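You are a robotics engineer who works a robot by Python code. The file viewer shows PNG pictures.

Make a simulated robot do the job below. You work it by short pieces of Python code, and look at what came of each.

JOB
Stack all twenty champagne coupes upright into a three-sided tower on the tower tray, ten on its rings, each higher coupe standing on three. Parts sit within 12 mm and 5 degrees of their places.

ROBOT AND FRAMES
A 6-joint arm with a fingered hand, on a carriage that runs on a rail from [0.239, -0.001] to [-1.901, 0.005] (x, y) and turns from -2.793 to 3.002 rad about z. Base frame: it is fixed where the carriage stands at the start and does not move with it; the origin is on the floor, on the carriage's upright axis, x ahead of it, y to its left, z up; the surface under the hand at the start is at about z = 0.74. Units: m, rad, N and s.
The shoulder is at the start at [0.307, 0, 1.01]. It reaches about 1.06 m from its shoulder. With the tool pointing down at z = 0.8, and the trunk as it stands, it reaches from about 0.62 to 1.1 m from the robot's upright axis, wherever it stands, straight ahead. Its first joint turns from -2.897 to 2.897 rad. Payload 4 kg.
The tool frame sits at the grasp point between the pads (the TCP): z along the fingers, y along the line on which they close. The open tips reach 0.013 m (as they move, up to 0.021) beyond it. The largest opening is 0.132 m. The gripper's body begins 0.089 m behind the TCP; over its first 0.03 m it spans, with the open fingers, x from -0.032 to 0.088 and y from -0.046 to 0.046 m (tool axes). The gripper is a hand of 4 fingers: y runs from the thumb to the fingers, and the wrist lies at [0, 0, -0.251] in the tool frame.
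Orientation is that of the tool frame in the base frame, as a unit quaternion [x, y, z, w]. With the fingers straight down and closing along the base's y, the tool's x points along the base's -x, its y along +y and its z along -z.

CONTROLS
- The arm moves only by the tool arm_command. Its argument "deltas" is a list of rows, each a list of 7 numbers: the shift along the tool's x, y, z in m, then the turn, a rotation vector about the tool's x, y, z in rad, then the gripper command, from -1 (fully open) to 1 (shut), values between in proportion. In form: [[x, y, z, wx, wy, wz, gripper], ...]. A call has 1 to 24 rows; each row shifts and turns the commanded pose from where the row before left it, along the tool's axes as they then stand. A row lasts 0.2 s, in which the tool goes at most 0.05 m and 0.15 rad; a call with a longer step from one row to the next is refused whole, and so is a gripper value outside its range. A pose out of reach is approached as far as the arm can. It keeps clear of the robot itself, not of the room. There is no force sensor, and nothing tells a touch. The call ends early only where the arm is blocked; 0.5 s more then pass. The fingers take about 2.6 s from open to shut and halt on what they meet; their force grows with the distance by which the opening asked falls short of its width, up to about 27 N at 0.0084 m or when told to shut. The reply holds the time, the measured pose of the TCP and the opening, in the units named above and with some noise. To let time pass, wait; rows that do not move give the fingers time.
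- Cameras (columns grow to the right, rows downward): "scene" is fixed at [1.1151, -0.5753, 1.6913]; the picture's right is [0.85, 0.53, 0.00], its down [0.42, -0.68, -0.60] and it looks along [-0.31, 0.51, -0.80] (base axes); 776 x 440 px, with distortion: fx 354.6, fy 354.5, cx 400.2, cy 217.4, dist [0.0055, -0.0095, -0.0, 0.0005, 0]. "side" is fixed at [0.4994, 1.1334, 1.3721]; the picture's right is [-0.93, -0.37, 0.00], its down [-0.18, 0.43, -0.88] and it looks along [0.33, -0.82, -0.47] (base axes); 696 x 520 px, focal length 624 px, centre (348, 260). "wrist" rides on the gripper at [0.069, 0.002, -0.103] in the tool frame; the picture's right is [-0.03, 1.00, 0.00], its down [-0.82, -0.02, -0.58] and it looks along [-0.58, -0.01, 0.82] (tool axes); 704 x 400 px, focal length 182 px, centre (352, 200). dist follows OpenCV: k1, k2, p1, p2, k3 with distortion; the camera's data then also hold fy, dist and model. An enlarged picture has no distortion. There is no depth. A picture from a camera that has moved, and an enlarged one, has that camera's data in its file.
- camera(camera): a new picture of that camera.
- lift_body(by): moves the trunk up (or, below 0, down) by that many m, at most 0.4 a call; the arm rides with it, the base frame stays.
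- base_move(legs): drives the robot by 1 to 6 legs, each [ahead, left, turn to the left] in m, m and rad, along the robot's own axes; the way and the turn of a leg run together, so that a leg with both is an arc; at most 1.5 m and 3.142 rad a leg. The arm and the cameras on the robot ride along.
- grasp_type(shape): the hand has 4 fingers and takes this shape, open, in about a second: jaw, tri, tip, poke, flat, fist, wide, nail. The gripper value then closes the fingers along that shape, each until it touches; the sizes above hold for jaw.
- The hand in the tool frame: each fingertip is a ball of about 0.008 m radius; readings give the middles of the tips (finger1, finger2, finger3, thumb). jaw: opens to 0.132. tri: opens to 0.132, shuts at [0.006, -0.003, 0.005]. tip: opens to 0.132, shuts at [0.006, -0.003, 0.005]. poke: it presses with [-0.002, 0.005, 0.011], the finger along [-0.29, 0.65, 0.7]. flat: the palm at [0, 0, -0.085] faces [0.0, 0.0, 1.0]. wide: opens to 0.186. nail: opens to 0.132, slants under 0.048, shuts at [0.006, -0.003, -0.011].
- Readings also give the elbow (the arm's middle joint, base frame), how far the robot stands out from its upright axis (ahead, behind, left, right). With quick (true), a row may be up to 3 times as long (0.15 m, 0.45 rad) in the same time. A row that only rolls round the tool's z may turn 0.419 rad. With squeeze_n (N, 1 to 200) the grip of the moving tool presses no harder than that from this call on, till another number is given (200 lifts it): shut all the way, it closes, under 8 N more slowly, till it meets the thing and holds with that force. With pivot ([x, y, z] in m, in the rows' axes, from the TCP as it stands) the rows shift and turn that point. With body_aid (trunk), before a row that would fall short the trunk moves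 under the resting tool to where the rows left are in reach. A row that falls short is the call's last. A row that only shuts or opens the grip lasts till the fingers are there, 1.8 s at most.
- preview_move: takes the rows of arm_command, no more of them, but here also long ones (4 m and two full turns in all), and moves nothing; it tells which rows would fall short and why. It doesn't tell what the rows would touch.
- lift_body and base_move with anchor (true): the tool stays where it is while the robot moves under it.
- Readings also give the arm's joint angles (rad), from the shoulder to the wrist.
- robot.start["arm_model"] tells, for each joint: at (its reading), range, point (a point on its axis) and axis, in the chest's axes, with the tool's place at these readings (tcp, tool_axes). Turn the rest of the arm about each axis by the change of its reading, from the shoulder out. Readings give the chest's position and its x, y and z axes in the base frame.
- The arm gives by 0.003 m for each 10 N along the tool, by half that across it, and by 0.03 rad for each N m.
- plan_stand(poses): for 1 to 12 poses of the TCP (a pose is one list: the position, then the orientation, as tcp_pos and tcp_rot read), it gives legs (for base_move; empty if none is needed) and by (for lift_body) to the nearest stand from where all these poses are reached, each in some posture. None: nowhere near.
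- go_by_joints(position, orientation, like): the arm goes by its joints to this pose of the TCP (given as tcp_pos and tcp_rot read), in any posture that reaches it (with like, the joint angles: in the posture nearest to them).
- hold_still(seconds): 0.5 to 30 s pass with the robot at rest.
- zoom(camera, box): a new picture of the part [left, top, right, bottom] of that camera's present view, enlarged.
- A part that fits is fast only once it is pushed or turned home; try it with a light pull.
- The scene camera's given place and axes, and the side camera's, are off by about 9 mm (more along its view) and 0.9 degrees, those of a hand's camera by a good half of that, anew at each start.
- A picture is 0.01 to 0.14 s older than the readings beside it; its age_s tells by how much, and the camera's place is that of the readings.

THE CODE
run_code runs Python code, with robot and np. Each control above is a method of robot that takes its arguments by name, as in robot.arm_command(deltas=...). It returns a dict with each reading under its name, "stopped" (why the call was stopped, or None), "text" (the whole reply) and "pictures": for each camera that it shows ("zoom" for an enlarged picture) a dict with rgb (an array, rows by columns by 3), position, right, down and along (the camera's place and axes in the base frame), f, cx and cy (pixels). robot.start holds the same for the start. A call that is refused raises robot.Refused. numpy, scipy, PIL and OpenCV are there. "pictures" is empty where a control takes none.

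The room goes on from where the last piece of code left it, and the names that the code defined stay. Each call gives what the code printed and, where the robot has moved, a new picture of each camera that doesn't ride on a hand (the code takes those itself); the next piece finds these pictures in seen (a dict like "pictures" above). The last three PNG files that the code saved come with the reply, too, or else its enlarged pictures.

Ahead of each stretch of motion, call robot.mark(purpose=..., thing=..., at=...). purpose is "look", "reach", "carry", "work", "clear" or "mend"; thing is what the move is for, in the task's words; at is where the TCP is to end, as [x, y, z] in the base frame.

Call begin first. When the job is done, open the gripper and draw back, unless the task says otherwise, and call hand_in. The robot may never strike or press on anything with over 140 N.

Request:
begin()

```text
The code runs in /workdir/runs/start0.
time_s: 0.0
tcp_pos: [0.6775, 0.3185, 1.056]
tcp_rot: [0.0, 1.0, 0.0, 0.0]
width: 0.1319
shape: jaw
fingertips: [[0.0179, 0.0734, 0.0055], [-0.0179, 0.0741, 0.0053], [-0.0184, -0.0739, 0.0049], [0.0175, -0.0742, 0.0055]]
joint angles: [-0.71, 0.208, 0.0, 1.763, 0.0, 1.171, -0.86]
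elbow: [0.4029, 0.0855, 1.4184]
trunk travel left (down, up): [-0.325, 0.303]
robot x, y, heading: [-0.0002, 0.0053, 0.005]
stands out: [0.737, 2.132, 0.401, 0.237]
chest position: [0.307, 0.0006, 1.0113]
chest axes: [[1.0, 0.0, 0.0], [0.0, 1.0, 0.0], [0.0, 0.0, 1.0]]
at 0 s; pictures: scene, side
```

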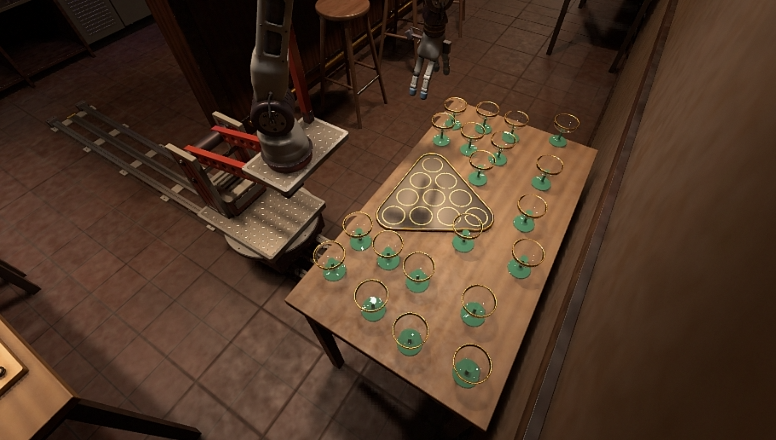

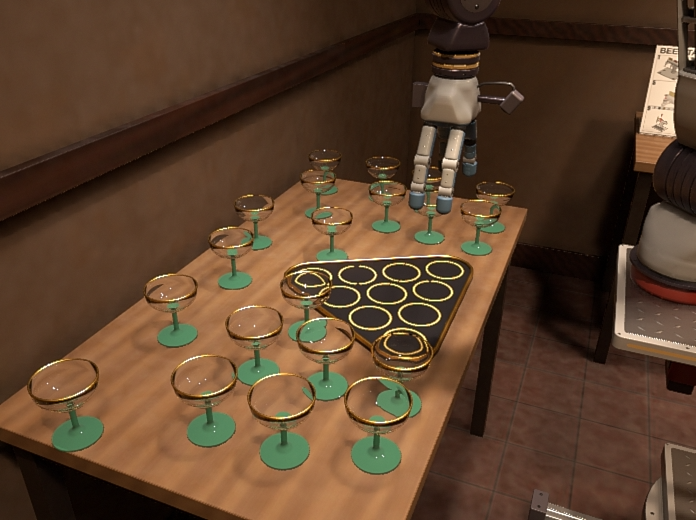

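```python
import json, pprint
s=robot.start
for k,v in s.items():
    if k=='pictures':
        for c,p in v.items():
            print(c,{kk:(vv if kk!='rgb' else vv.shape) for kk,vv in p.items()})
    else: print(k, v)
print([m for m in dir(robot) if not m.startswith('_')])
from PIL import Image
r=robot.camera(camera='wrist')
p=r['pictures']['wrist']; print({kk:(vv if kk!='rgb' else vv.shape) for kk,vv in p.items()})
Image.fromarray(p['rgb']).resize((1408,800),Image.LANCZOS).save('w0.png')
```

```text
stopped None
text time_s: 0.0
tcp_pos: [0.6775, 0.3185, 1.056]
tcp_rot: [0.0, 1.0, 0.0, 0.0]
width: 0.1319
shape: jaw
fingertips: [[0.0179, 0.0734, 0.0055], [-0.0179, 0.0741, 0.0053], [-0.0184, -0.0739, 0.0049], [0.0175, -0.0742, 0.0055]]
joint angles: [-0.71, 0.208, 0.0, 1.763, 0.0, 1.171, -0.86]
elbow: [0.4029, 0.0855, 1.4184]
trunk travel left (down, up): [-0.325, 0.303]
robot x, y, heading: [-0.0002, 0.0053, 0.005]
stands out: [0.737, 2.132, 0.401, 0.237]
chest position: [0.307, 0.0006, 1.0113]
chest axes: [[1.0, 0.0, 0.0], [0.0, 1.0, 0.0], [0.0, 0.0, 1.0]]
time_s 0.0
tcp_pos [0.6775, 0.3185, 1.056]
tcp_rot [0.0, 1.0, 0.0, 0.0]
width 0.1319
shape jaw
fingertips [[0.0179, 0.0734, 0.0055], [-0.0179, 0.0741, 0.0053], [-0.0184, -0.0739, 0.0049], [0.0175, -0.0742, 0.0055]]
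joint angles [-0.71, 0.208, 0.0, 1.763, 0.0, 1.171, -0.86]
elbow [0.4029, 0.0855, 1.4184]
trunk travel left (down, up) [-0.325, 0.303]
robot x, y, heading [-0.0002, 0.0053, 0.005]
stands out [0.737, 2.132, 0.401, 0.237]
chest position [0.307, 0.0006, 1.0113]
chest axes [[1.0, 0.0, 0.0], [0.0, 1.0, 0.0], [0.0, 0.0, 1.0]]
scene {'position': array([ 1.1151, -0.5753,  1.6913]), 'right': array([0.8493, 0.5279, 0.    ]), 'down': array([ 0.4239, -0.6819, -0.596 ]), 'along': array([-0.3147,  0.5062, -0.803 ]), 'f': 354.6, 'cx': 400.2, 'cy': 217.4, 'fy': 354.5, 'dist': array([ 0.0055, -0.0095, -0.    ,  0.0005,  0.    ]), 'model': 'radial', 'age_s': 0.09, 'rgb': (440, 776, 3)}
wrist {'position': array([0.609 , 0.319 , 1.1594]), 'right': array([2.490e-02, 9.997e-01, 4.000e-04]), 'down': array([ 0.8165, -0.0205,  0.577 ]), 'along': array([ 0.5768, -0.014 , -0.8168]), 'f': 182.2, 'cx': 352.0, 'cy': 200.0, 'age_s': 0.087, 'rgb': (400, 704, 3)}
side {'position': array([0.4994, 1.1334, 1.3721]), 'right': array([-0.9273, -0.3744,  0.    ]), 'down': array([-0.1753,  0.4341, -0.8836]), 'along': array([ 0.3308, -0.8194, -0.4682]), 'f': 624.0, 'cx': 348.0, 'cy': 260.0, 'age_s': 0.086, 'rgb': (520, 696, 3)}
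arm_model {'at': [-0.70983, 0.20787, 0.0, 1.76313, -0.00017, 1.17059, -0.86097], 'range': [[-2.86234, 2.86234], [-1.46608, 2.05949], [0.0, 0.0], [0.03491, 2.56563], [-2.86234, 2.86234], [-2.00713, 2.00713], [-3.00197, 3.00197]], 'point': [[0.0, 0.0, -0.1625], [0.0, 0.0, 0.0], [0.0199, 0.0171, 0.1245], [0.0961, 0.0826, 0.4066], [0.192, 0.165, 0.3966], [0.3706, 0.3184, 0.297], [0.3706, 0.3184, 0.227]], 'axis': [[0.0, 0.0, -1.0], [-0.6517, 0.7585, 0.0], [0.0, 0.0, 0.0], [-0.6517, 0.7585, 0.0], [0.6985, 0.6002, -0.3896], [-0.6517, 0.7584, -0.0001], [0.0001, 0.0, -1.0]], 'slides': [False, False, False, False, False, False, False], 'tcp': [0.3706, 0.3184, 0.0456], 'tool_axes': [[-1.0, -0.0001, -0.0001], [-0.0001, 1.0, 0.0], [0.0001, 0.0, -1.0]]}
['Refused', 'start']
{'position': array([0.609 , 0.319 , 1.1594]), 'right': array([2.490e-02, 9.997e-01, 4.000e-04]), 'down': array([ 0.8165, -0.0205,  0.577 ]), 'along': array([ 0.5768, -0.014 , -0.8168]), 'f': 182.2, 'cx': 352.0, 'cy': 200.0, 'age_s': 0.087, 'rgb': (400, 704, 3)}
at 0 s; pictures: w0.png
```

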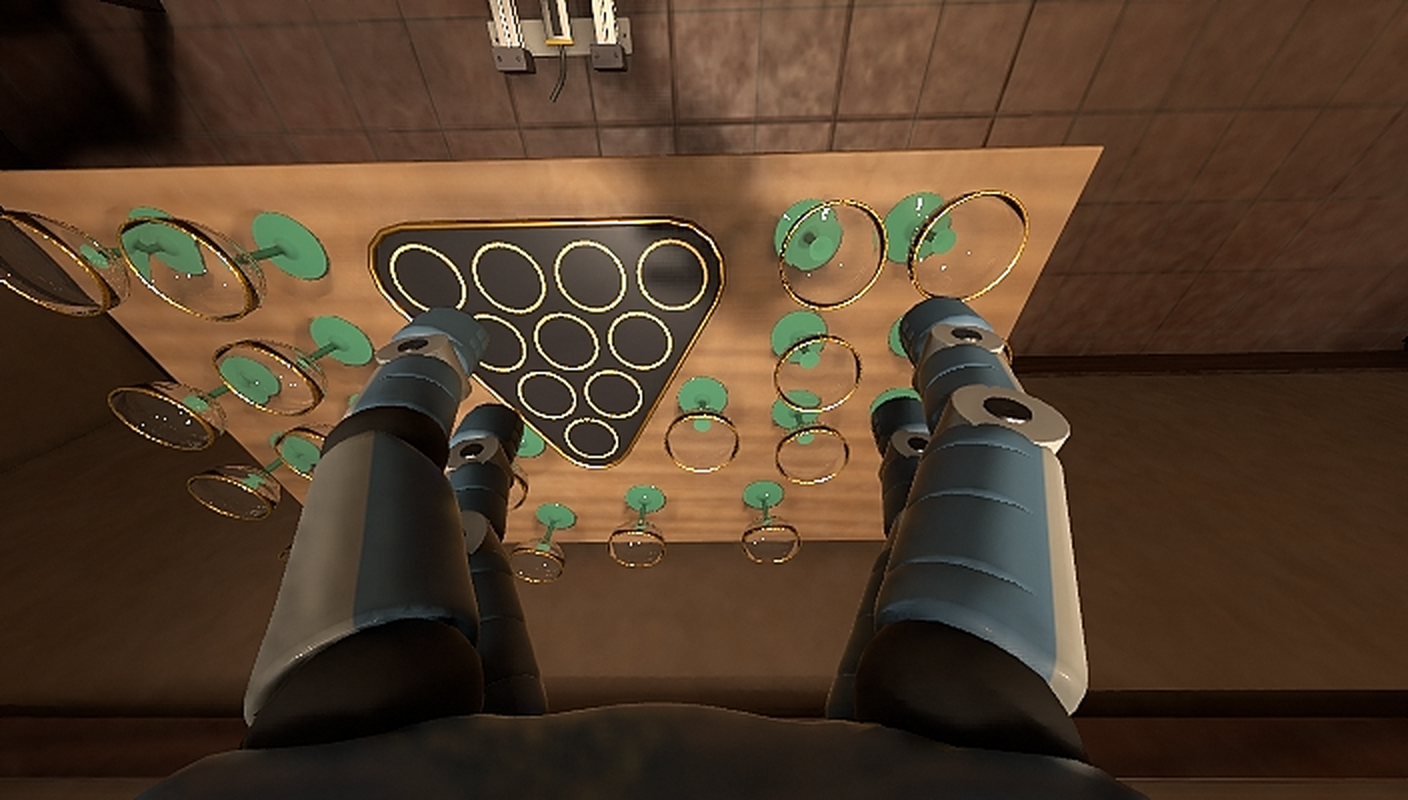

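```python
def info(p): return {kk:(vv if kk!='rgb' else vv.shape) for kk,vv in p.items()}
r=robot.zoom(camera='side',box=[230,230,490,460]); p=r['pictures']['zoom']; print(info(p)); Image.fromarray(p['rgb']).save('a.png')
r=robot.zoom(camera='scene',box=[290,80,610,420]); p=r['pictures']['zoom']; print(info(p)); Image.fromarray(p['rgb']).save('b.png')
r=robot.zoom(camera='side',box=[10,340,130,460]); p=r['pictures']['zoom']; print(info(p)); Image.fromarray(p['rgb']).save('c.png')
print(r['text'])
```

```text
{'position': array([0.4994, 1.1334, 1.3721]), 'right': array([-0.9273, -0.3744,  0.    ]), 'down': array([-0.1753,  0.4341, -0.8836]), 'along': array([ 0.3308, -0.8194, -0.4682]), 'f': 1410.7, 'cx': 320.9, 'cy': 67.8, 'age_s': 0.086, 'rgb': (520, 696, 3)}
{'position': array([ 1.1151, -0.5753,  1.6913]), 'right': array([0.8493, 0.5279, 0.    ]), 'down': array([ 0.4239, -0.6819, -0.596 ]), 'along': array([-0.3147,  0.5062, -0.803 ]), 'f': 461.5, 'cx': 323.2, 'cy': 178.7, 'age_s': 0.09, 'rgb': (443, 776, 3)}
{'position': array([0.4994, 1.1334, 1.3721]), 'right': array([-0.9273, -0.3744,  0.    ]), 'down': array([-0.1753,  0.4341, -0.8836]), 'along': array([ 0.3308, -0.8194, -0.4682]), 'f': 2703.9, 'cx': 1508.0, 'cy': -346.7, 'age_s': 0.086, 'rgb': (520, 696, 3)}
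4.33 times; it has an f, cx and cy of its own
at 0 s; pictures: a.png, b.png, c.png
```

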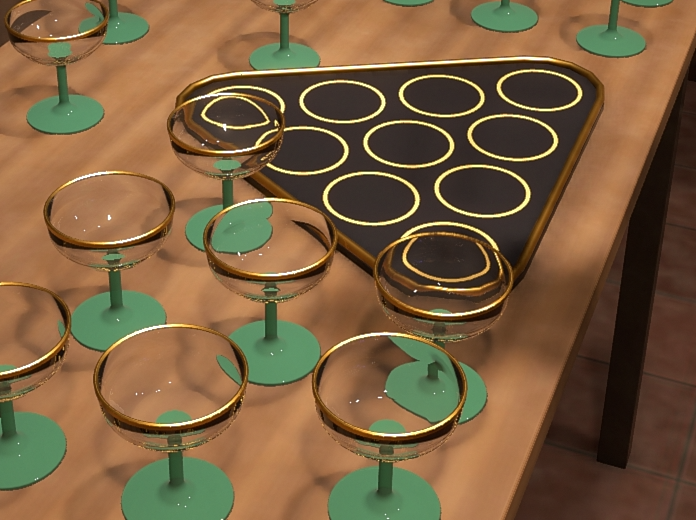

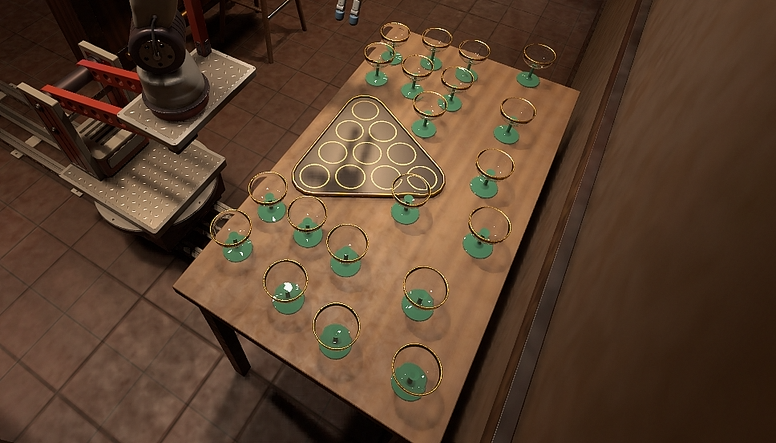

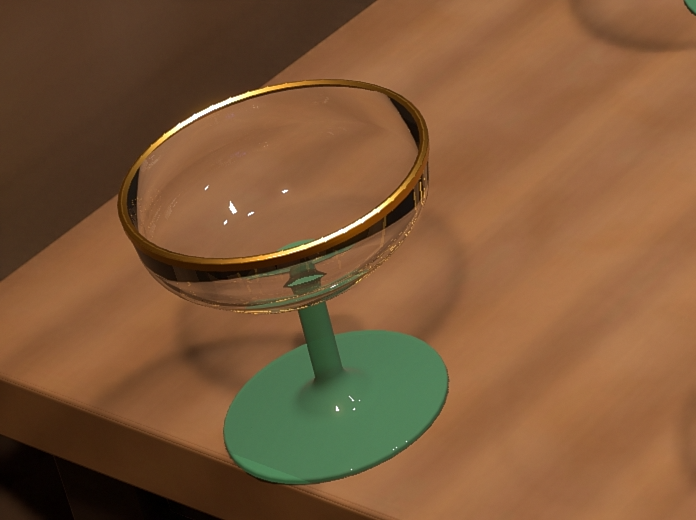

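```python
import cv2, pickle, time
def mosaic(cam, box, S=4.0, base=None):
    # returns pinhole mosaic with f=S*f0
    p0=robot.camera(camera=cam)['pictures'][cam]
    H,W=p0['rgb'].shape[:2]
    f=p0['f']*S
    l,t,r_,b=box
    out=np.zeros((int((b-t)*S),int((r_-l)*S),3),np.float32); wt=np.zeros(out.shape[:2],np.float32)
    cx=(p0['cx']-l)*S; cy=(p0['cy']-t)*S
    tw,th=W/S,H/S
    nx=int(np.ceil((r_-l-4)/(tw-6))); ny=int(np.ceil((b-t-4)/(th-6)))
    xs=np.linspace(l,max(l,r_-tw),nx); ys=np.linspace(t,max(t,b-th),ny)
    for x in xs:
        for y in ys:
            z=robot.zoom(camera=cam,box=[float(x),float(y),float(min(W,x+tw)),float(min(H,y+th))])['pictures']['zoom']
            s=f/z['f']
            # pixel centres at +0.5
            M=np.array([[s,0,cx-s*z['cx']+0.5*s-0.5],[0,s,cy-s*z['cy']+0.5*s-0.5]])
            im=cv2.warpAffine(z['rgb'].astype(np.float32),M,(out.shape[1],out.shape[0]),flags=cv2.INTER_LINEAR)
            m=np.zeros(z['rgb'].shape[:2],np.float32); m[2:-2,2:-2]=1
            m=cv2.warpAffine(m,M,(out.shape[1],out.shape[0]),flags=cv2.INTER_NEAREST)
            out+=im*m[...,None]; wt+=m
    out/=np.maximum(wt,1e-6)[...,None]
    d={k:p0[k] for k in ['position','right','down','along']}
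    d.update(f=f,cx=cx,cy=cy,rgb=out.clip(0,255).astype(np.uint8))
    return d
t=time.time()
M0={}
M0['scene']=mosaic('scene',[280,80,610,440],5)
M0['side']=mosaic('side',[0,135,540,495],4)
M0['wrist']=mosaic('wrist',[0,65,560,305],4)
print(time.time()-t)
for k,v in M0.items():
    Image.fromarray(v['rgb']).save(f'm_{k}.png'); print(k,info(v))
pickle.dump(M0,open('M0.pkl','wb'))
```

```text
36.846031665802
scene {'position': array([ 1.1151, -0.5753,  1.6913]), 'right': array([0.8493, 0.5279, 0.    ]), 'down': array([ 0.4239, -0.6819, -0.596 ]), 'along': array([-0.3147,  0.5062, -0.803 ]), 'f': 1773.0, 'cx': 601.0, 'cy': 687.0, 'rgb': (1800, 1650, 3)}
side {'position': array([0.4994, 1.1334, 1.3721]), 'right': array([-0.9273, -0.3744,  0.    ]), 'down': array([-0.1753,  0.4341, -0.8836]), 'along': array([ 0.3308, -0.8194, -0.4682]), 'f': 2496.0, 'cx': 1392.0, 'cy': 500.0, 'rgb': (1440, 2160, 3)}
wrist {'position': array([0.609 , 0.319 , 1.1594]), 'right': array([2.490e-02, 9.997e-01, 4.000e-04]), 'down': array([ 0.8165, -0.0205,  0.577 ]), 'along': array([ 0.5768, -0.014 , -0.8168]), 'f': 728.8, 'cx': 1408.0, 'cy': 540.0, 'rgb': (960, 2240, 3)}
at 0 s; pictures: m_scene.png
```

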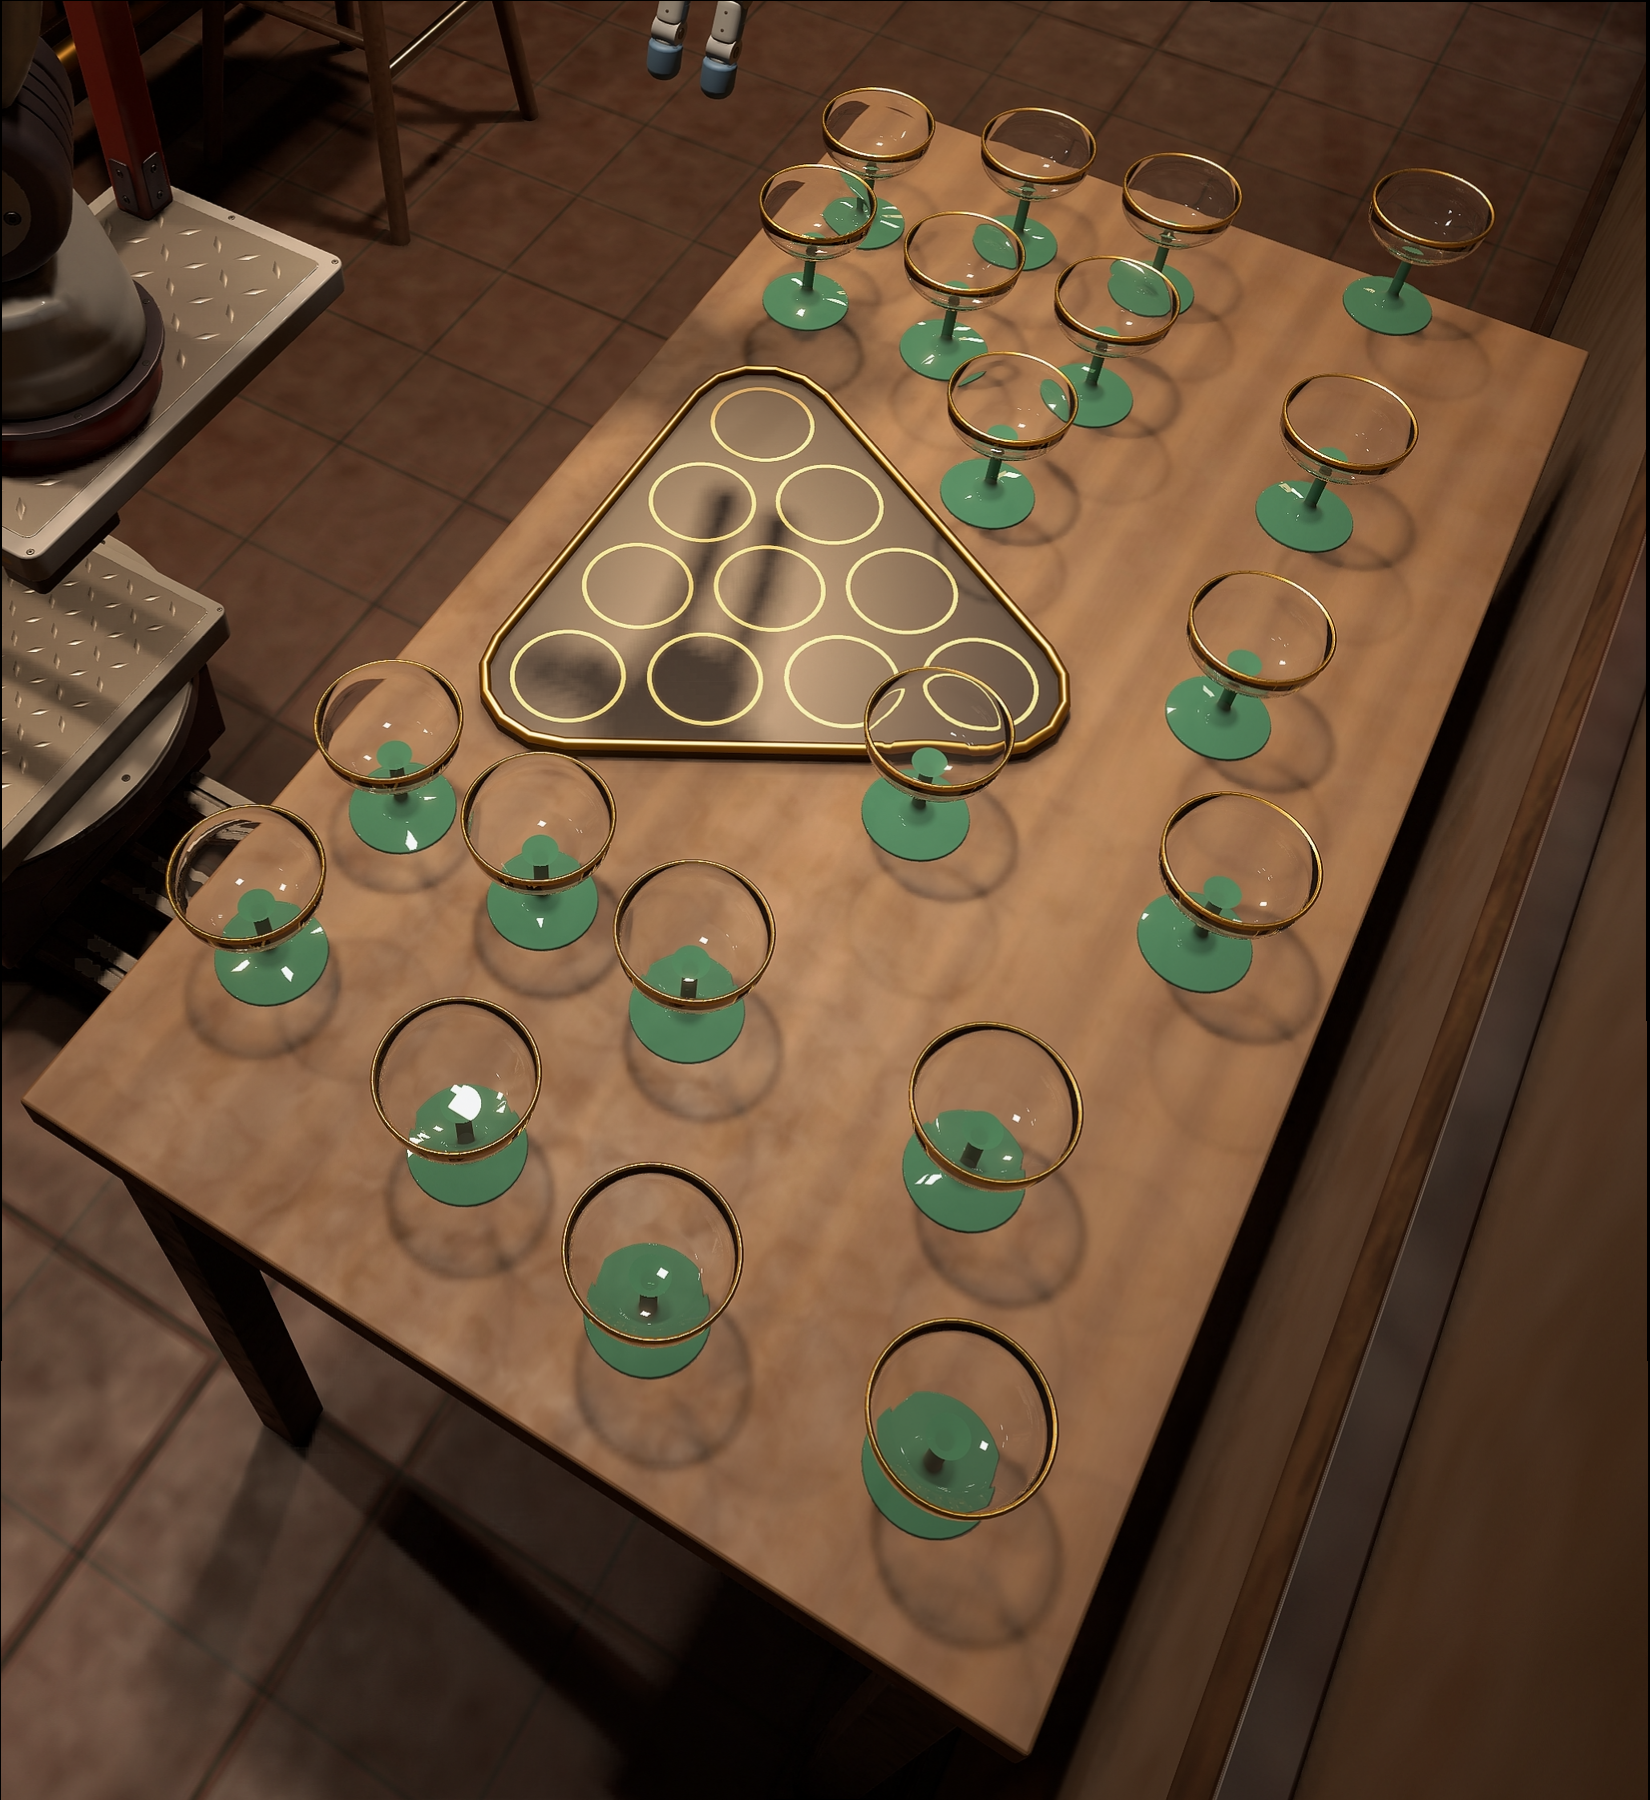

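View /workdir/runs/start0/m_side.png

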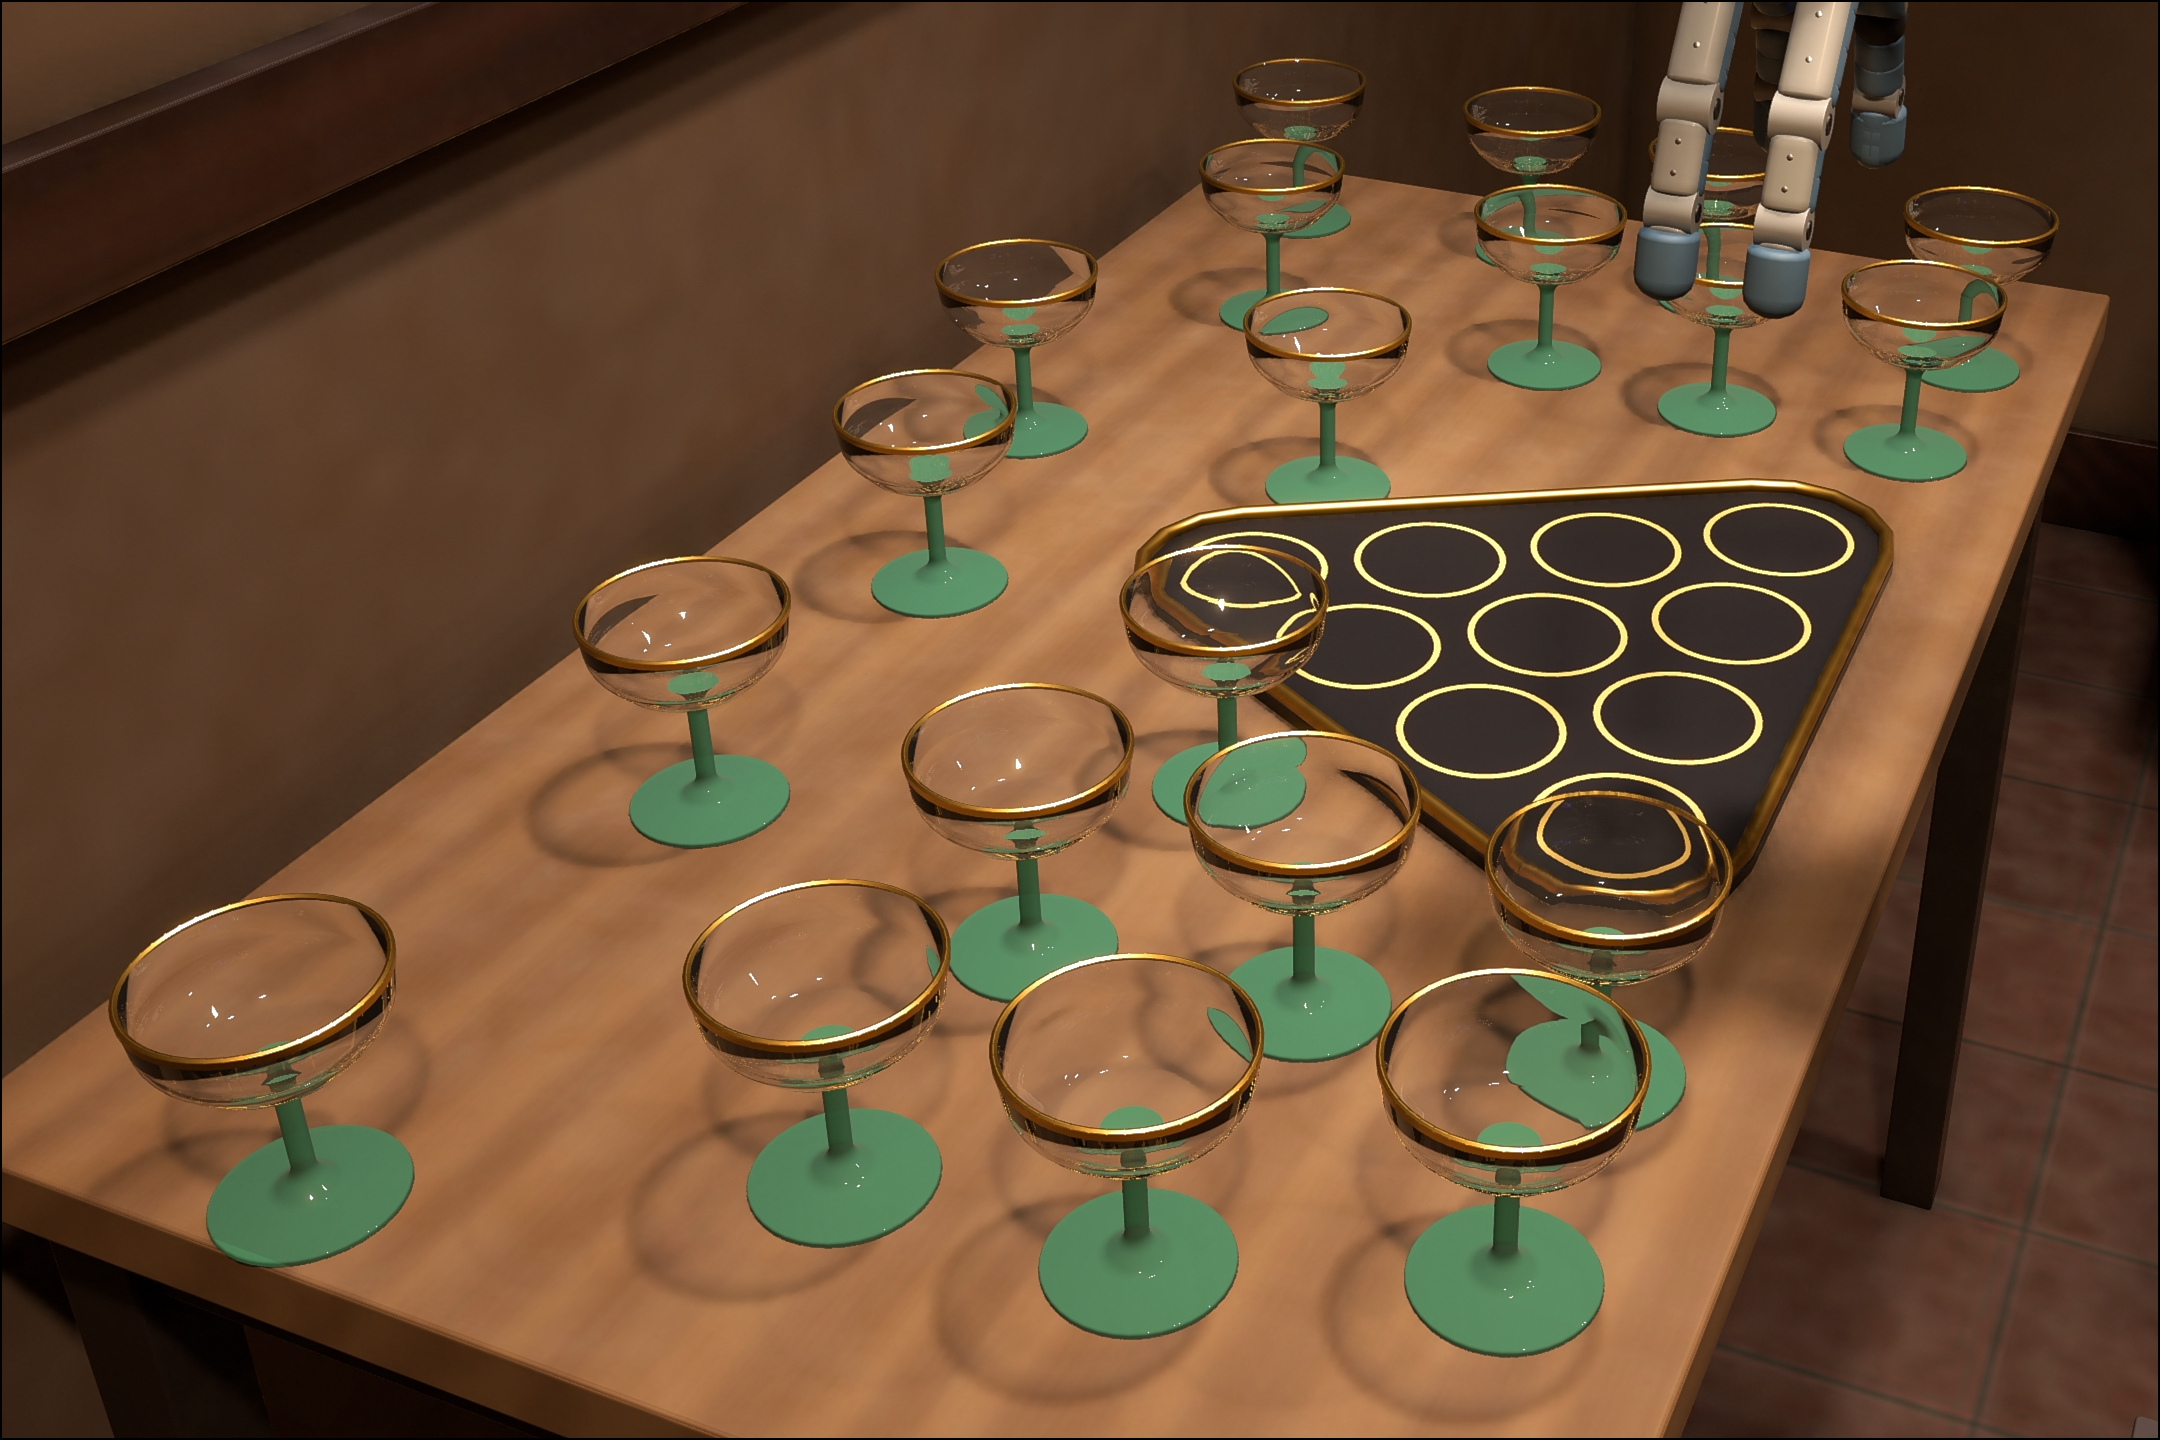

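View /workdir/runs/start0/m_wrist.png

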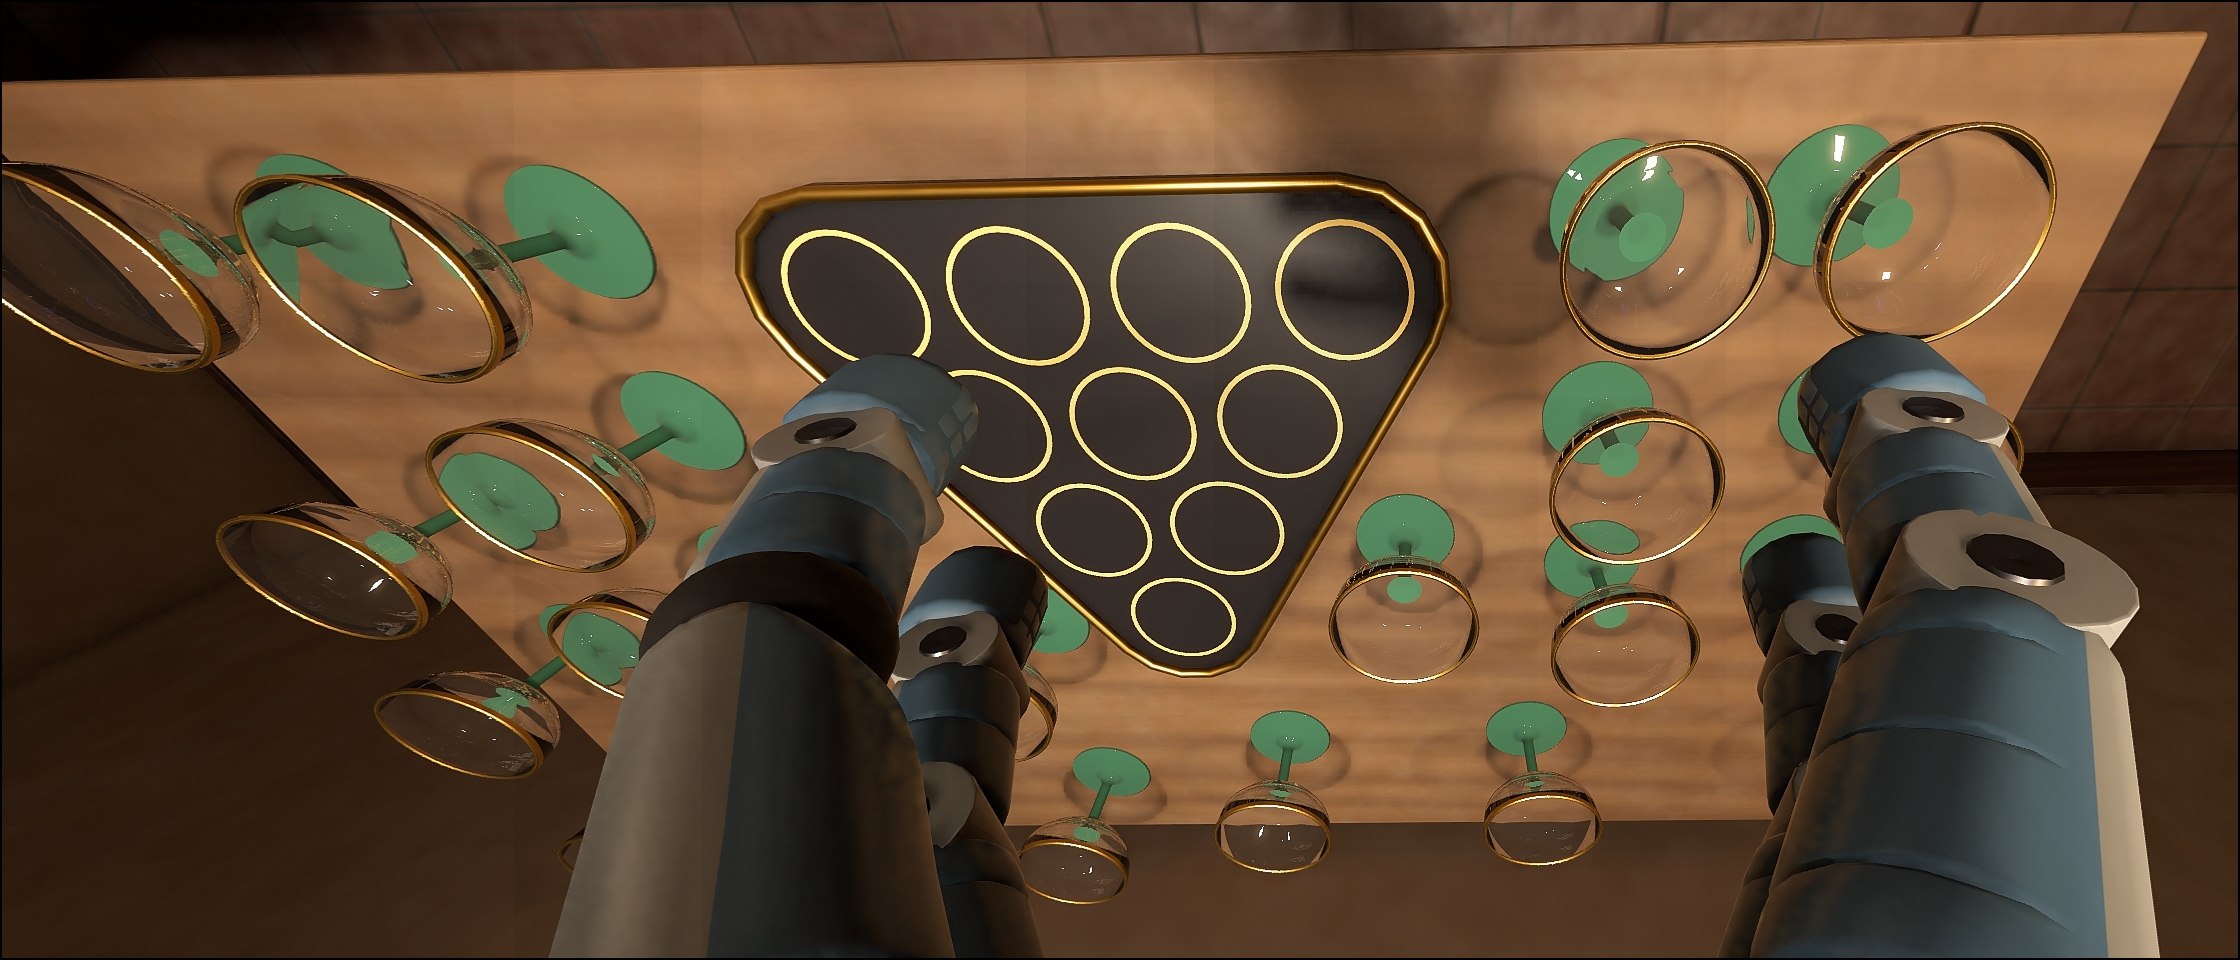

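```python
from scipy.optimize import least_squares
from scipy.spatial.transform import Rotation as Rot
from scipy.ndimage import map_coordinates, gaussian_filter
np.set_printoptions(precision=4,suppress=True,linewidth=160)
def camRt(p):
    R=np.array([p['right'],p['down'],p['along']]).T
    U,_,Vt=np.linalg.svd(R); return U@Vt, np.array(p['position'],float)
def proj(P,R,t,p):
    Q=(np.atleast_2d(P)-t)@R
    return np.c_[p['f']*Q[:,0]/Q[:,2]+p['cx'],p['f']*Q[:,1]/Q[:,2]+p['cy']]
def back(uv,R,t,p,z):
    uv=np.atleast_2d(uv).astype(float)
    d=np.c_[(uv[:,0]-p['cx'])/p['f'],(uv[:,1]-p['cy'])/p['f'],np.ones(len(uv))]@R.T
    return t+d*((z-t[2])/d[:,2])[:,None]
rim={'scene':{1:(879,125),2:(1039,146),3:(1182,193),4:(1432,208),5:(818,205),6:(965,253),7:(1117,299),8:(1012,398),9:(1349,423),10:(1261,630),11:(938,731),12:(1241,860),13:(388,723),14:(538,820),15:(246,876),16:(694,934),17:(456,1078),18:(995,1105),19:(652,1252),20:(961,1418)},
'side':{1:(1514,1063),2:(1127,1048),3:(817,965),4:(253,980),5:(1609,868),6:(1302,802),7:(1018,750),8:(1224,600),9:(682,613),10:(924,411),11:(1327,324),12:(1016,272),13:(1924,294),15:(1981,217),16:(1551,215),18:(1272,166),19:(1533,112),20:(1299,83)},
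'wrist':{1:(1938,232),5:(1667,249),6:(1637,488),7:(1625,652),8:(1403,625),9:(1541,830),10:(1272,837),12:(1073,871),13:(368,278),14:(532,499),17:(322,576),19:(459,734)}}
foot={'scene':{4:(1387,305),5:(805,300),6:(944,349),8:(987,493),9:(1304,515),10:(1218,717),11:(915,818),12:(1194,941),13:(402,806),14:(542,902)},
'side':{1:(1504,1278),2:(1138,1262),3:(844,1177),4:(310,1195),6:(1307,1003),9:(709,800),10:(939,581),13:(1904,451),14:(1716,409),16:(1544,364)},
'wrist':{9:(1526,728),10:(1290,737),12:(1111,771),13:(579,231),14:(683,420)}}
ring={'scene':dict(enumerate([(762,424),(702,502),(829,504),(637,585),(769,588),(901,590),(567,675),(705,678),(841,681),(980,684)])),
'side':{1:(1677,718),2:(1481,731),3:(1731,623),4:(1547,634),5:(1360,645),6:(1778,539),7:(1605,549),8:(1429,559)},
'wrist':{0:(1345,289),1:(1180,292),2:(1279,421),3:(1017,295),4:(1132,423),5:(1227,528),8:(1093,530),9:(1183,617)}}
C0={k:camRt(M0[k]) for k in M0}
cams=['scene','side','wrist']
xy0=np.array([back(rim['scene'][i],*C0['scene'],M0['scene'],0.85)[0,:2] for i in range(1,21)])
rg0=np.array([back(ring['scene'][i],*C0['scene'],M0['scene'],0.745)[0,:2] for i in range(10)])
def unpack(x):
    C={}
    for j,k in enumerate(cams):
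        d=x[6*j:6*j+6]; C[k]=(C0[k][0]@Rot.from_rotvec(d[3:]).as_matrix(),C0[k][1]+d[:3])
    return C,x[18:58].reshape(20,2),x[58:78].reshape(10,2),x[78:]
def res(x):
    C,xy,rg,(zt,zr,zg)=unpack(x); o=[]
    for k in cams:
        for i,uv in rim[k].items(): o+=list((proj([*xy[i-1],zr],*C[k],M0[k])[0]-uv)/3)
        for i,uv in foot[k].items(): o+=list((proj([*xy[i-1],zt],*C[k],M0[k])[0]-uv)/3)
        for i,uv in ring[k].items(): o+=list((proj([*rg[i],zg],*C[k],M0[k])[0]-uv)/3)
    for j,sc in enumerate([1,1,0.55]):
        o+=list(x[6*j:6*j+3]/(0.006*sc))+list(x[6*j+3:6*j+6]/(0.009*sc))
    return np.array(o)
x0=np.r_[np.zeros(18),xy0.ravel(),rg0.ravel(),0.74,0.85,0.745]
s1=least_squares(res,x0); C1,xy1,rg1,z1=unpack(s1.x)
print(np.sqrt(np.mean(s1.fun**2)),s1.x[:18].reshape(3,6),z1); 
for i in range(20): print(i+1,xy1[i])
print(rg1); print(np.linalg.norm(rg1[0]-rg1[6])/3,np.linalg.norm(rg1[0]-rg1[9])/3,np.linalg.norm(rg1[9]-rg1[6])/3)
print(back([[1380,1063],[1651,1063]],*C1['side'],M0['side'],z1[1]), back([[1405,1278],[1604,1278]],*C1['side'],M0['side'],z1[0]))
print('table',back([[22,1100],[1028,1752],[1587,352]],*C1['scene'],M0['scene'],z1[0]),back([[2206,33]],*C1['wrist'],M0['wrist'],z1[0]))
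```

```text
0.31615302756094615 [[-0.0042 -0.0045  0.0017 -0.0039  0.0074  0.0079]
 [-0.0054 -0.0051  0.0027 -0.0059  0.0014 -0.0111]
 [ 0.0029  0.0029 -0.0013  0.0016 -0.0015 -0.0045]] [0.7432 0.8379 0.7505]
1 [0.6866 0.5383]
2 [0.8043 0.5797]
3 [0.9191 0.5834]
4 [1.086  0.6632]
5 [0.6904 0.4276]
6 [0.8072 0.4335]
7 [0.9216 0.4445]
8 [0.8978 0.3122]
9 [1.101  0.4101]
10 [1.1087 0.2075]
11 [0.9714 0.0343]
12 [1.1529 0.042 ]
13 [ 0.691  -0.1284]
14 [ 0.803  -0.1389]
15 [ 0.6841 -0.2548]
16 [ 0.9142 -0.1572]
17 [ 0.8507 -0.2936]
18 [ 1.0942 -0.1634]
19 [ 0.9825 -0.3192]
20 [ 1.1427 -0.3118]
[[0.7288 0.2831]
 [0.7287 0.1923]
 [0.8073 0.2375]
 [0.7283 0.1015]
 [0.8072 0.1465]
 [0.8858 0.1919]
 [0.7281 0.0108]
 [0.8071 0.0562]
 [0.8858 0.101 ]
 [0.9648 0.1463]]
0.09077132368566469 0.09094643114151026 0.09090741382556715
[[0.7261 0.5552 0.8379]
 [0.6461 0.5214 0.8379]] [[0.7179 0.5508 0.7432]
 [0.6558 0.5247 0.7432]]
table [[ 0.6193 -0.4009  0.7432]
 [ 1.234  -0.4006  0.7432]
 [ 1.2338  0.69    0.7432]] [[0.6224 0.6921 0.7432]]
at 0 s; pictures: none, as the robot has not moved
```

```python
def prep(p,sig=0.8):
    im=p['rgb'].astype(np.float32)
    p['_g']=[gaussian_filter(im[...,c],sig) for c in range(3)]
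def circ(c,r,th,n=None):
    if n is None: return np.c_[c[0]+r*np.cos(th),c[1]+r*np.sin(th),np.full(len(th),c[2])]
    n=np.array(n,float); n/=np.linalg.norm(n); a=np.cross([0,1,0],n); a/=np.linalg.norm(a); b=np.cross(n,a)
    return np.array(c)+r*(np.cos(th)[:,None]*a+np.sin(th)[:,None]*b)
def profiles(p,Rt,c,r,N,L,n=None):
    th=np.linspace(0,2*np.pi,N,endpoint=False)
    P=circ(c,r,th,n); uv=proj(P,*Rt,p); t=proj(circ(c,r,th+1e-3,n),*Rt,p)-uv; t/=np.linalg.norm(t,axis=1)[:,None]
    nn=np.c_[t[:,1],-t[:,0]]; nn*=np.sign(np.sum(nn*(uv-uv.mean(0)),1))[:,None]
    dep=((P-Rt[1])@Rt[0])[:,2]; sc=p['f']/dep
    s=np.arange(-L,L+.01,0.25)
    pr=0
    for k in (-1.5,0,1.5):
        X=uv[:,None,:]+s[None,:,None]*nn[:,None,:]+k*t[:,None,:]
        pr=pr+np.stack([map_coordinates(g,[X[...,1]-.5,X[...,0]-.5],order=1,cval=0) for g in p['_g']],-1)/3
    H,W=p['rgb'].shape[:2]
    ok=(uv[:,0]>L+3)&(uv[:,0]<W-L-3)&(uv[:,1]>L+3)&(uv[:,1]<H-L-3)&(dep>0.01)
    return th,uv,nn,sc,s,pr,ok
def det_rim(p,Rt,c,r,N=90,srch=0.003,a=0.0014,n=None):
    sc0=p['f']/((np.array(c)-Rt[1])@Rt[0])[2]
    th,uv,nn,sc,s,pr,ok=profiles(p,Rt,c,r,N,int(sc0*(srch+2.2*a))+3,n)
    pr=np.log(pr+12)
    g=np.linalg.norm(np.gradient(pr,axis=1),axis=2)*4
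    out=[]
    for i in np.where(ok)[0]:
        best=(0,0,0)
        m=np.abs(s)<=srch*sc[i]
        for w in a*sc[i]*np.linspace(0.75,1.35,7):
            e=np.sqrt(np.interp(s[m]-w,s,g[i])*np.interp(s[m]+w,s,g[i]))
            # band must be gold: low blue relative to red, or a highlight
            j=e.argmax()
            if e[j]>best[0]: best=(e[j],s[m][j],w)
        if best[0]>0.06: out.append([*(uv[i]+best[1]*nn[i]),th[i],best[2]/sc[i]])
    return np.array(out).reshape(-1,4)
def det_ring(p,Rt,c,r,N=72,srch=0.004):
    sc0=p['f']/((np.array(c)-Rt[1])@Rt[0])[2]
    th,uv,nn,sc,s,pr,ok=profiles(p,Rt,c,r,N,int(sc0*srch)+4)
    v=pr[...,1]-0.7*pr[...,2]; out=[]
    for i in np.where(ok)[0]:
        b=max(v[i,0],v[i,-1]); m=v[i].max()
        if m-b<25 or pr[i,v[i].argmax(),1]<150: continue
        w=np.clip(v[i]-(b+m)/2,0,None); out.append([*(uv[i]+(w@s/w.sum())*nn[i]),th[i],0])
    return np.array(out).reshape(-1,4)
def det_foot(p,Rt,c,r,N=72,srch=0.003,n=None):
    sc0=p['f']/((np.array(c)-Rt[1])@Rt[0])[2]
    th,uv,nn,sc,s,pr,ok=profiles(p,Rt,c,r,N,int(sc0*srch)+3,n)
    v=(pr[...,1]-pr[...,0])/(pr[...,1]+pr[...,0]+10); out=[]
    for i in np.where(ok)[0]:
        if v[i,:4].mean()>0.1 and v[i,-4:].mean()<-0.02:
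            mid=(v[i,:4].mean()+v[i,-4:].mean())/2
            j=np.where(v[i]<mid)[0][0]
            if (v[i,j:]>mid).any(): continue
            out.append([*(uv[i]+(s[j]-0.25*(mid-v[i,j])/(v[i,j-1]-v[i,j]))*nn[i]),th[i],0])
    return np.array(out).reshape(-1,4)
def cres(pts,p,Rt,c,r,n=None):
    # signed px distance from detected points to projected circle
    th=pts[:,2].copy()
    for _ in range(2):
        uv=proj(circ(c,r,th,n),*Rt,p); t=(proj(circ(c,r,th+1e-3,n),*Rt,p)-uv)/1e-3
        d=pts[:,:2]-uv; th=th+np.clip(np.sum(d*t,1)/np.sum(t*t,1),-.2,.2)
    return (d[:,0]*t[:,1]-d[:,1]*t[:,0])/np.linalg.norm(t,axis=1)
for k in M0: prep(M0[k])
x=np.r_[s1.x,0.0425,0.0335,0.036]
def unpack(x):
    C={}
    for j,k in enumerate(cams):
        d=x[6*j:6*j+6]; C[k]=(C0[k][0]@Rot.from_rotvec(d[3:]).as_matrix(),C0[k][1]+d[:3])
    return C,x[18:58].reshape(20,2),x[58:78].reshape(10,2),x[78:]
for it,sr in enumerate([0.004,0.002]):
    C,xy,rg,(zt,zr,zg,rr,rf,rq)=unpack(x); obs=[]
    for k in cams:
        for i in rim[k]: obs.append((k,'rim',i-1,det_rim(M0[k],C[k],[*xy[i-1],zr],rr,srch=sr)))
        for i in range(20): obs.append((k,'foot',i,det_foot(M0[k],C[k],[*xy[i],zt],rf,srch=max(sr,0.003))))
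        for i in ring[k]: obs.append((k,'ring',i,det_ring(M0[k],C[k],[*rg[i],zg],rq)))
    obs=[o for o in obs if len(o[3])>12]
    def res2(x):
        C,xy,rg,(zt,zr,zg,rr,rf,rq)=unpack(x); o=[]
        for k,ty,i,pts in obs:
            c,r={'rim':lambda:([*xy[i],zr],rr),'foot':lambda:([*xy[i],zt],rf),'ring':lambda:([*rg[i],zg],rq)}[ty]()
            o.append(cres(pts,M0[k],C[k],c,r))
        for j,sc in enumerate([1,1,0.55]):
            o+=[3*x[6*j:6*j+3]/(0.006*sc),3*x[6*j+3:6*j+6]/(0.009*sc)]
        return np.concatenate(o)
    def rho(z):
        n=len(z)-18; r=np.empty((3,len(z))); r[0]=np.log1p(z); r[1]=1/(1+z); r[2]=-1/(1+z)**2
        r[0,n:]=z[n:]; r[1,n:]=1; r[2,n:]=0; return r
    s2=least_squares(res2,x,loss=rho,x_scale=0.001,max_nfev=15); x=s2.x
    print(np.median(np.abs(s2.fun)),x[:18].reshape(3,6),x[78:])
C,xy,rg,(zt,zr,zg,rr,rf,rq)=unpack(x)
for k in cams:
    for ty in ['rim','foot','ring']:
        e=[cres(pts,M0[k],C[k],*({'rim':lambda:([*xy[i],zr],rr),'foot':lambda:([*xy[i],zt],rf),'ring':lambda:([*rg[i],zg],rq)}[ty]())) for kk,t_,i,pts in obs if kk==k and t_==ty]
        e=np.concatenate(e); print(k,ty,len(e),np.median(e),np.median(np.abs(e)))
print(np.median(np.concatenate([o[3][:,3] for o in obs if o[1]=='rim'])))
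print(xy,rg)
im=M0['side']['rgb'].copy()
for k,ty,i,pts in obs:
    if k=='side':
        for q in pts: cv2.circle(im,(int(q[0]),int(q[1])),1,(0,0,255),-1)
Image.fromarray(im[500:1400,900:1950]).save('a.png')
```

```text
0.5450607948910018 [[-0.0044 -0.0034  0.0039 -0.0071  0.0086  0.0072]
 [-0.0032 -0.0049  0.0025 -0.006   0.0011 -0.0113]
 [ 0.0023  0.0025 -0.002   0.0007 -0.0012 -0.0054]] [0.7427 0.8389 0.75   0.0429 0.0339 0.0368]
0.48669469440417346 [[-0.0045 -0.0035  0.0038 -0.007   0.0089  0.007 ]
 [-0.0033 -0.0048  0.0026 -0.0059  0.001  -0.0113]
 [ 0.0024  0.0025 -0.0019  0.0005 -0.0012 -0.0055]] [0.7428 0.839  0.7501 0.0429 0.0339 0.0368]
scene rim 1800 -0.2260368048121119 1.4118200635466316
scene foot 1148 0.2311167150467881 0.49137804162672205
scene ring 708 0.0036924184361161565 0.1016850186654521
side rim 1620 -0.2612096787890754 0.9560698029170538
side foot 1067 -0.526077909167002 0.6706969139036293
side ring 566 0.00019113361369778122 0.07936996482398481
wrist rim 1073 0.005483683198319966 0.4685551048308229
wrist foot 820 -0.023420788543050308 0.33041528275993287
wrist ring 576 0.009110622130994239 0.09120184757698045
0.0011899999999999999
[[ 0.6897  0.5376]
 [ 0.8071  0.5787]
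 [ 0.9218  0.5827]
 [ 1.0888  0.6626]
 [ 0.6935  0.4267]
 [ 0.8104  0.4329]
 [ 0.9242  0.4442]
 [ 0.9006  0.3119]
 [ 1.1033  0.4104]
 [ 1.111   0.208 ]
 [ 0.9736  0.0358]
 [ 1.1556  0.0417]
 [ 0.6939 -0.1282]
 [ 0.8054 -0.1389]
 [ 0.6865 -0.2542]
 [ 0.9166 -0.1566]
 [ 0.8534 -0.2939]
 [ 1.0966 -0.1628]
 [ 0.9852 -0.3196]
 [ 1.145  -0.3114]] [[0.7314 0.2826]
 [0.7313 0.1919]
 [0.8099 0.2372]
 [0.7311 0.1012]
 [0.8098 0.1465]
 [0.8885 0.1918]
 [0.7309 0.0105]
 [0.8096 0.0558]
 [0.8884 0.1011]
 [0.9671 0.1464]]
at 0 s; pictures: a.png
```

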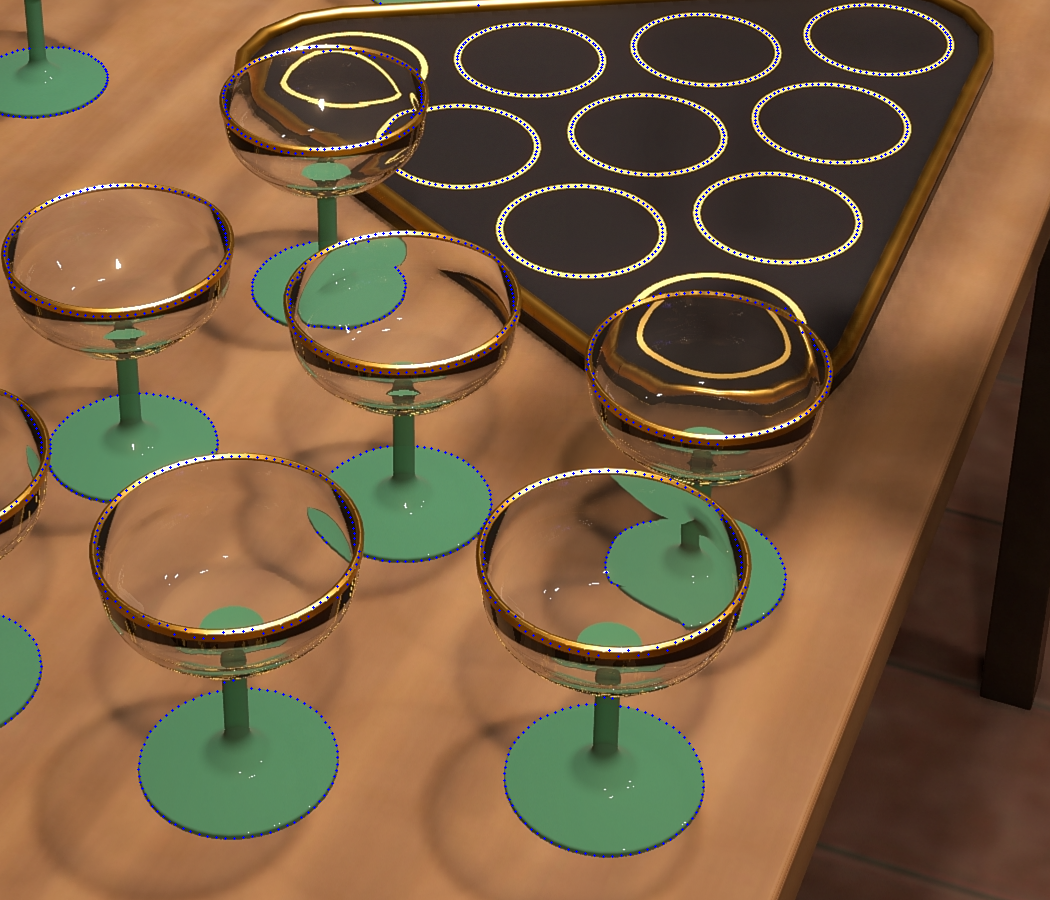

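```python
def withcal(p,cam):
    return C[cam]
def tool_R(r): return Rot.from_quat(r['tcp_rot']).as_matrix()
r0=robot.start
tips=np.array(r0['tcp_pos'])+np.array(r0['fingertips'])@tool_R(r0).T
ims=[]
for cam,box in [('side',[385,90,505,220]),('scene',[385,15,475,110])]:
    z=mosaic(cam,box,6)
    im=z['rgb'].copy()
    for P in tips:
        uv=proj(P,*C[cam],z)[0]; rad=0.008*z['f']/((P-C[cam][1])@C[cam][0])[2]
        cv2.circle(im,(int(uv[0]*16-8),int(uv[1]*16-8)),int(rad*16),(0,255,0),1,cv2.LINE_AA,4)
    Image.fromarray(im).resize((im.shape[1]*3//2,im.shape[0]*3//2),Image.LANCZOS).save(f'h_{cam}.png')
im=M0['wrist']['rgb'].copy()
for P in tips:
    for Rt,col in [(C['wrist'],(0,255,0)),(C0['wrist'],(255,0,0))]:
        u=P-Rt[1]; d=np.linalg.norm(u); u/=d
        pts=proj(circ(P-u*0.008**2/d,0.008*np.sqrt(1-(0.008/d)**2),np.linspace(0,6.283,60),u),*Rt,M0['wrist'])
        cv2.polylines(im,[(pts*16-8).astype(np.int32)],True,col,1,cv2.LINE_AA,4)
Image.fromarray(im[300:800,700:2150]).save('a.png')
```

```text
at 0 s; pictures: h_side.png, h_scene.png, a.png
```

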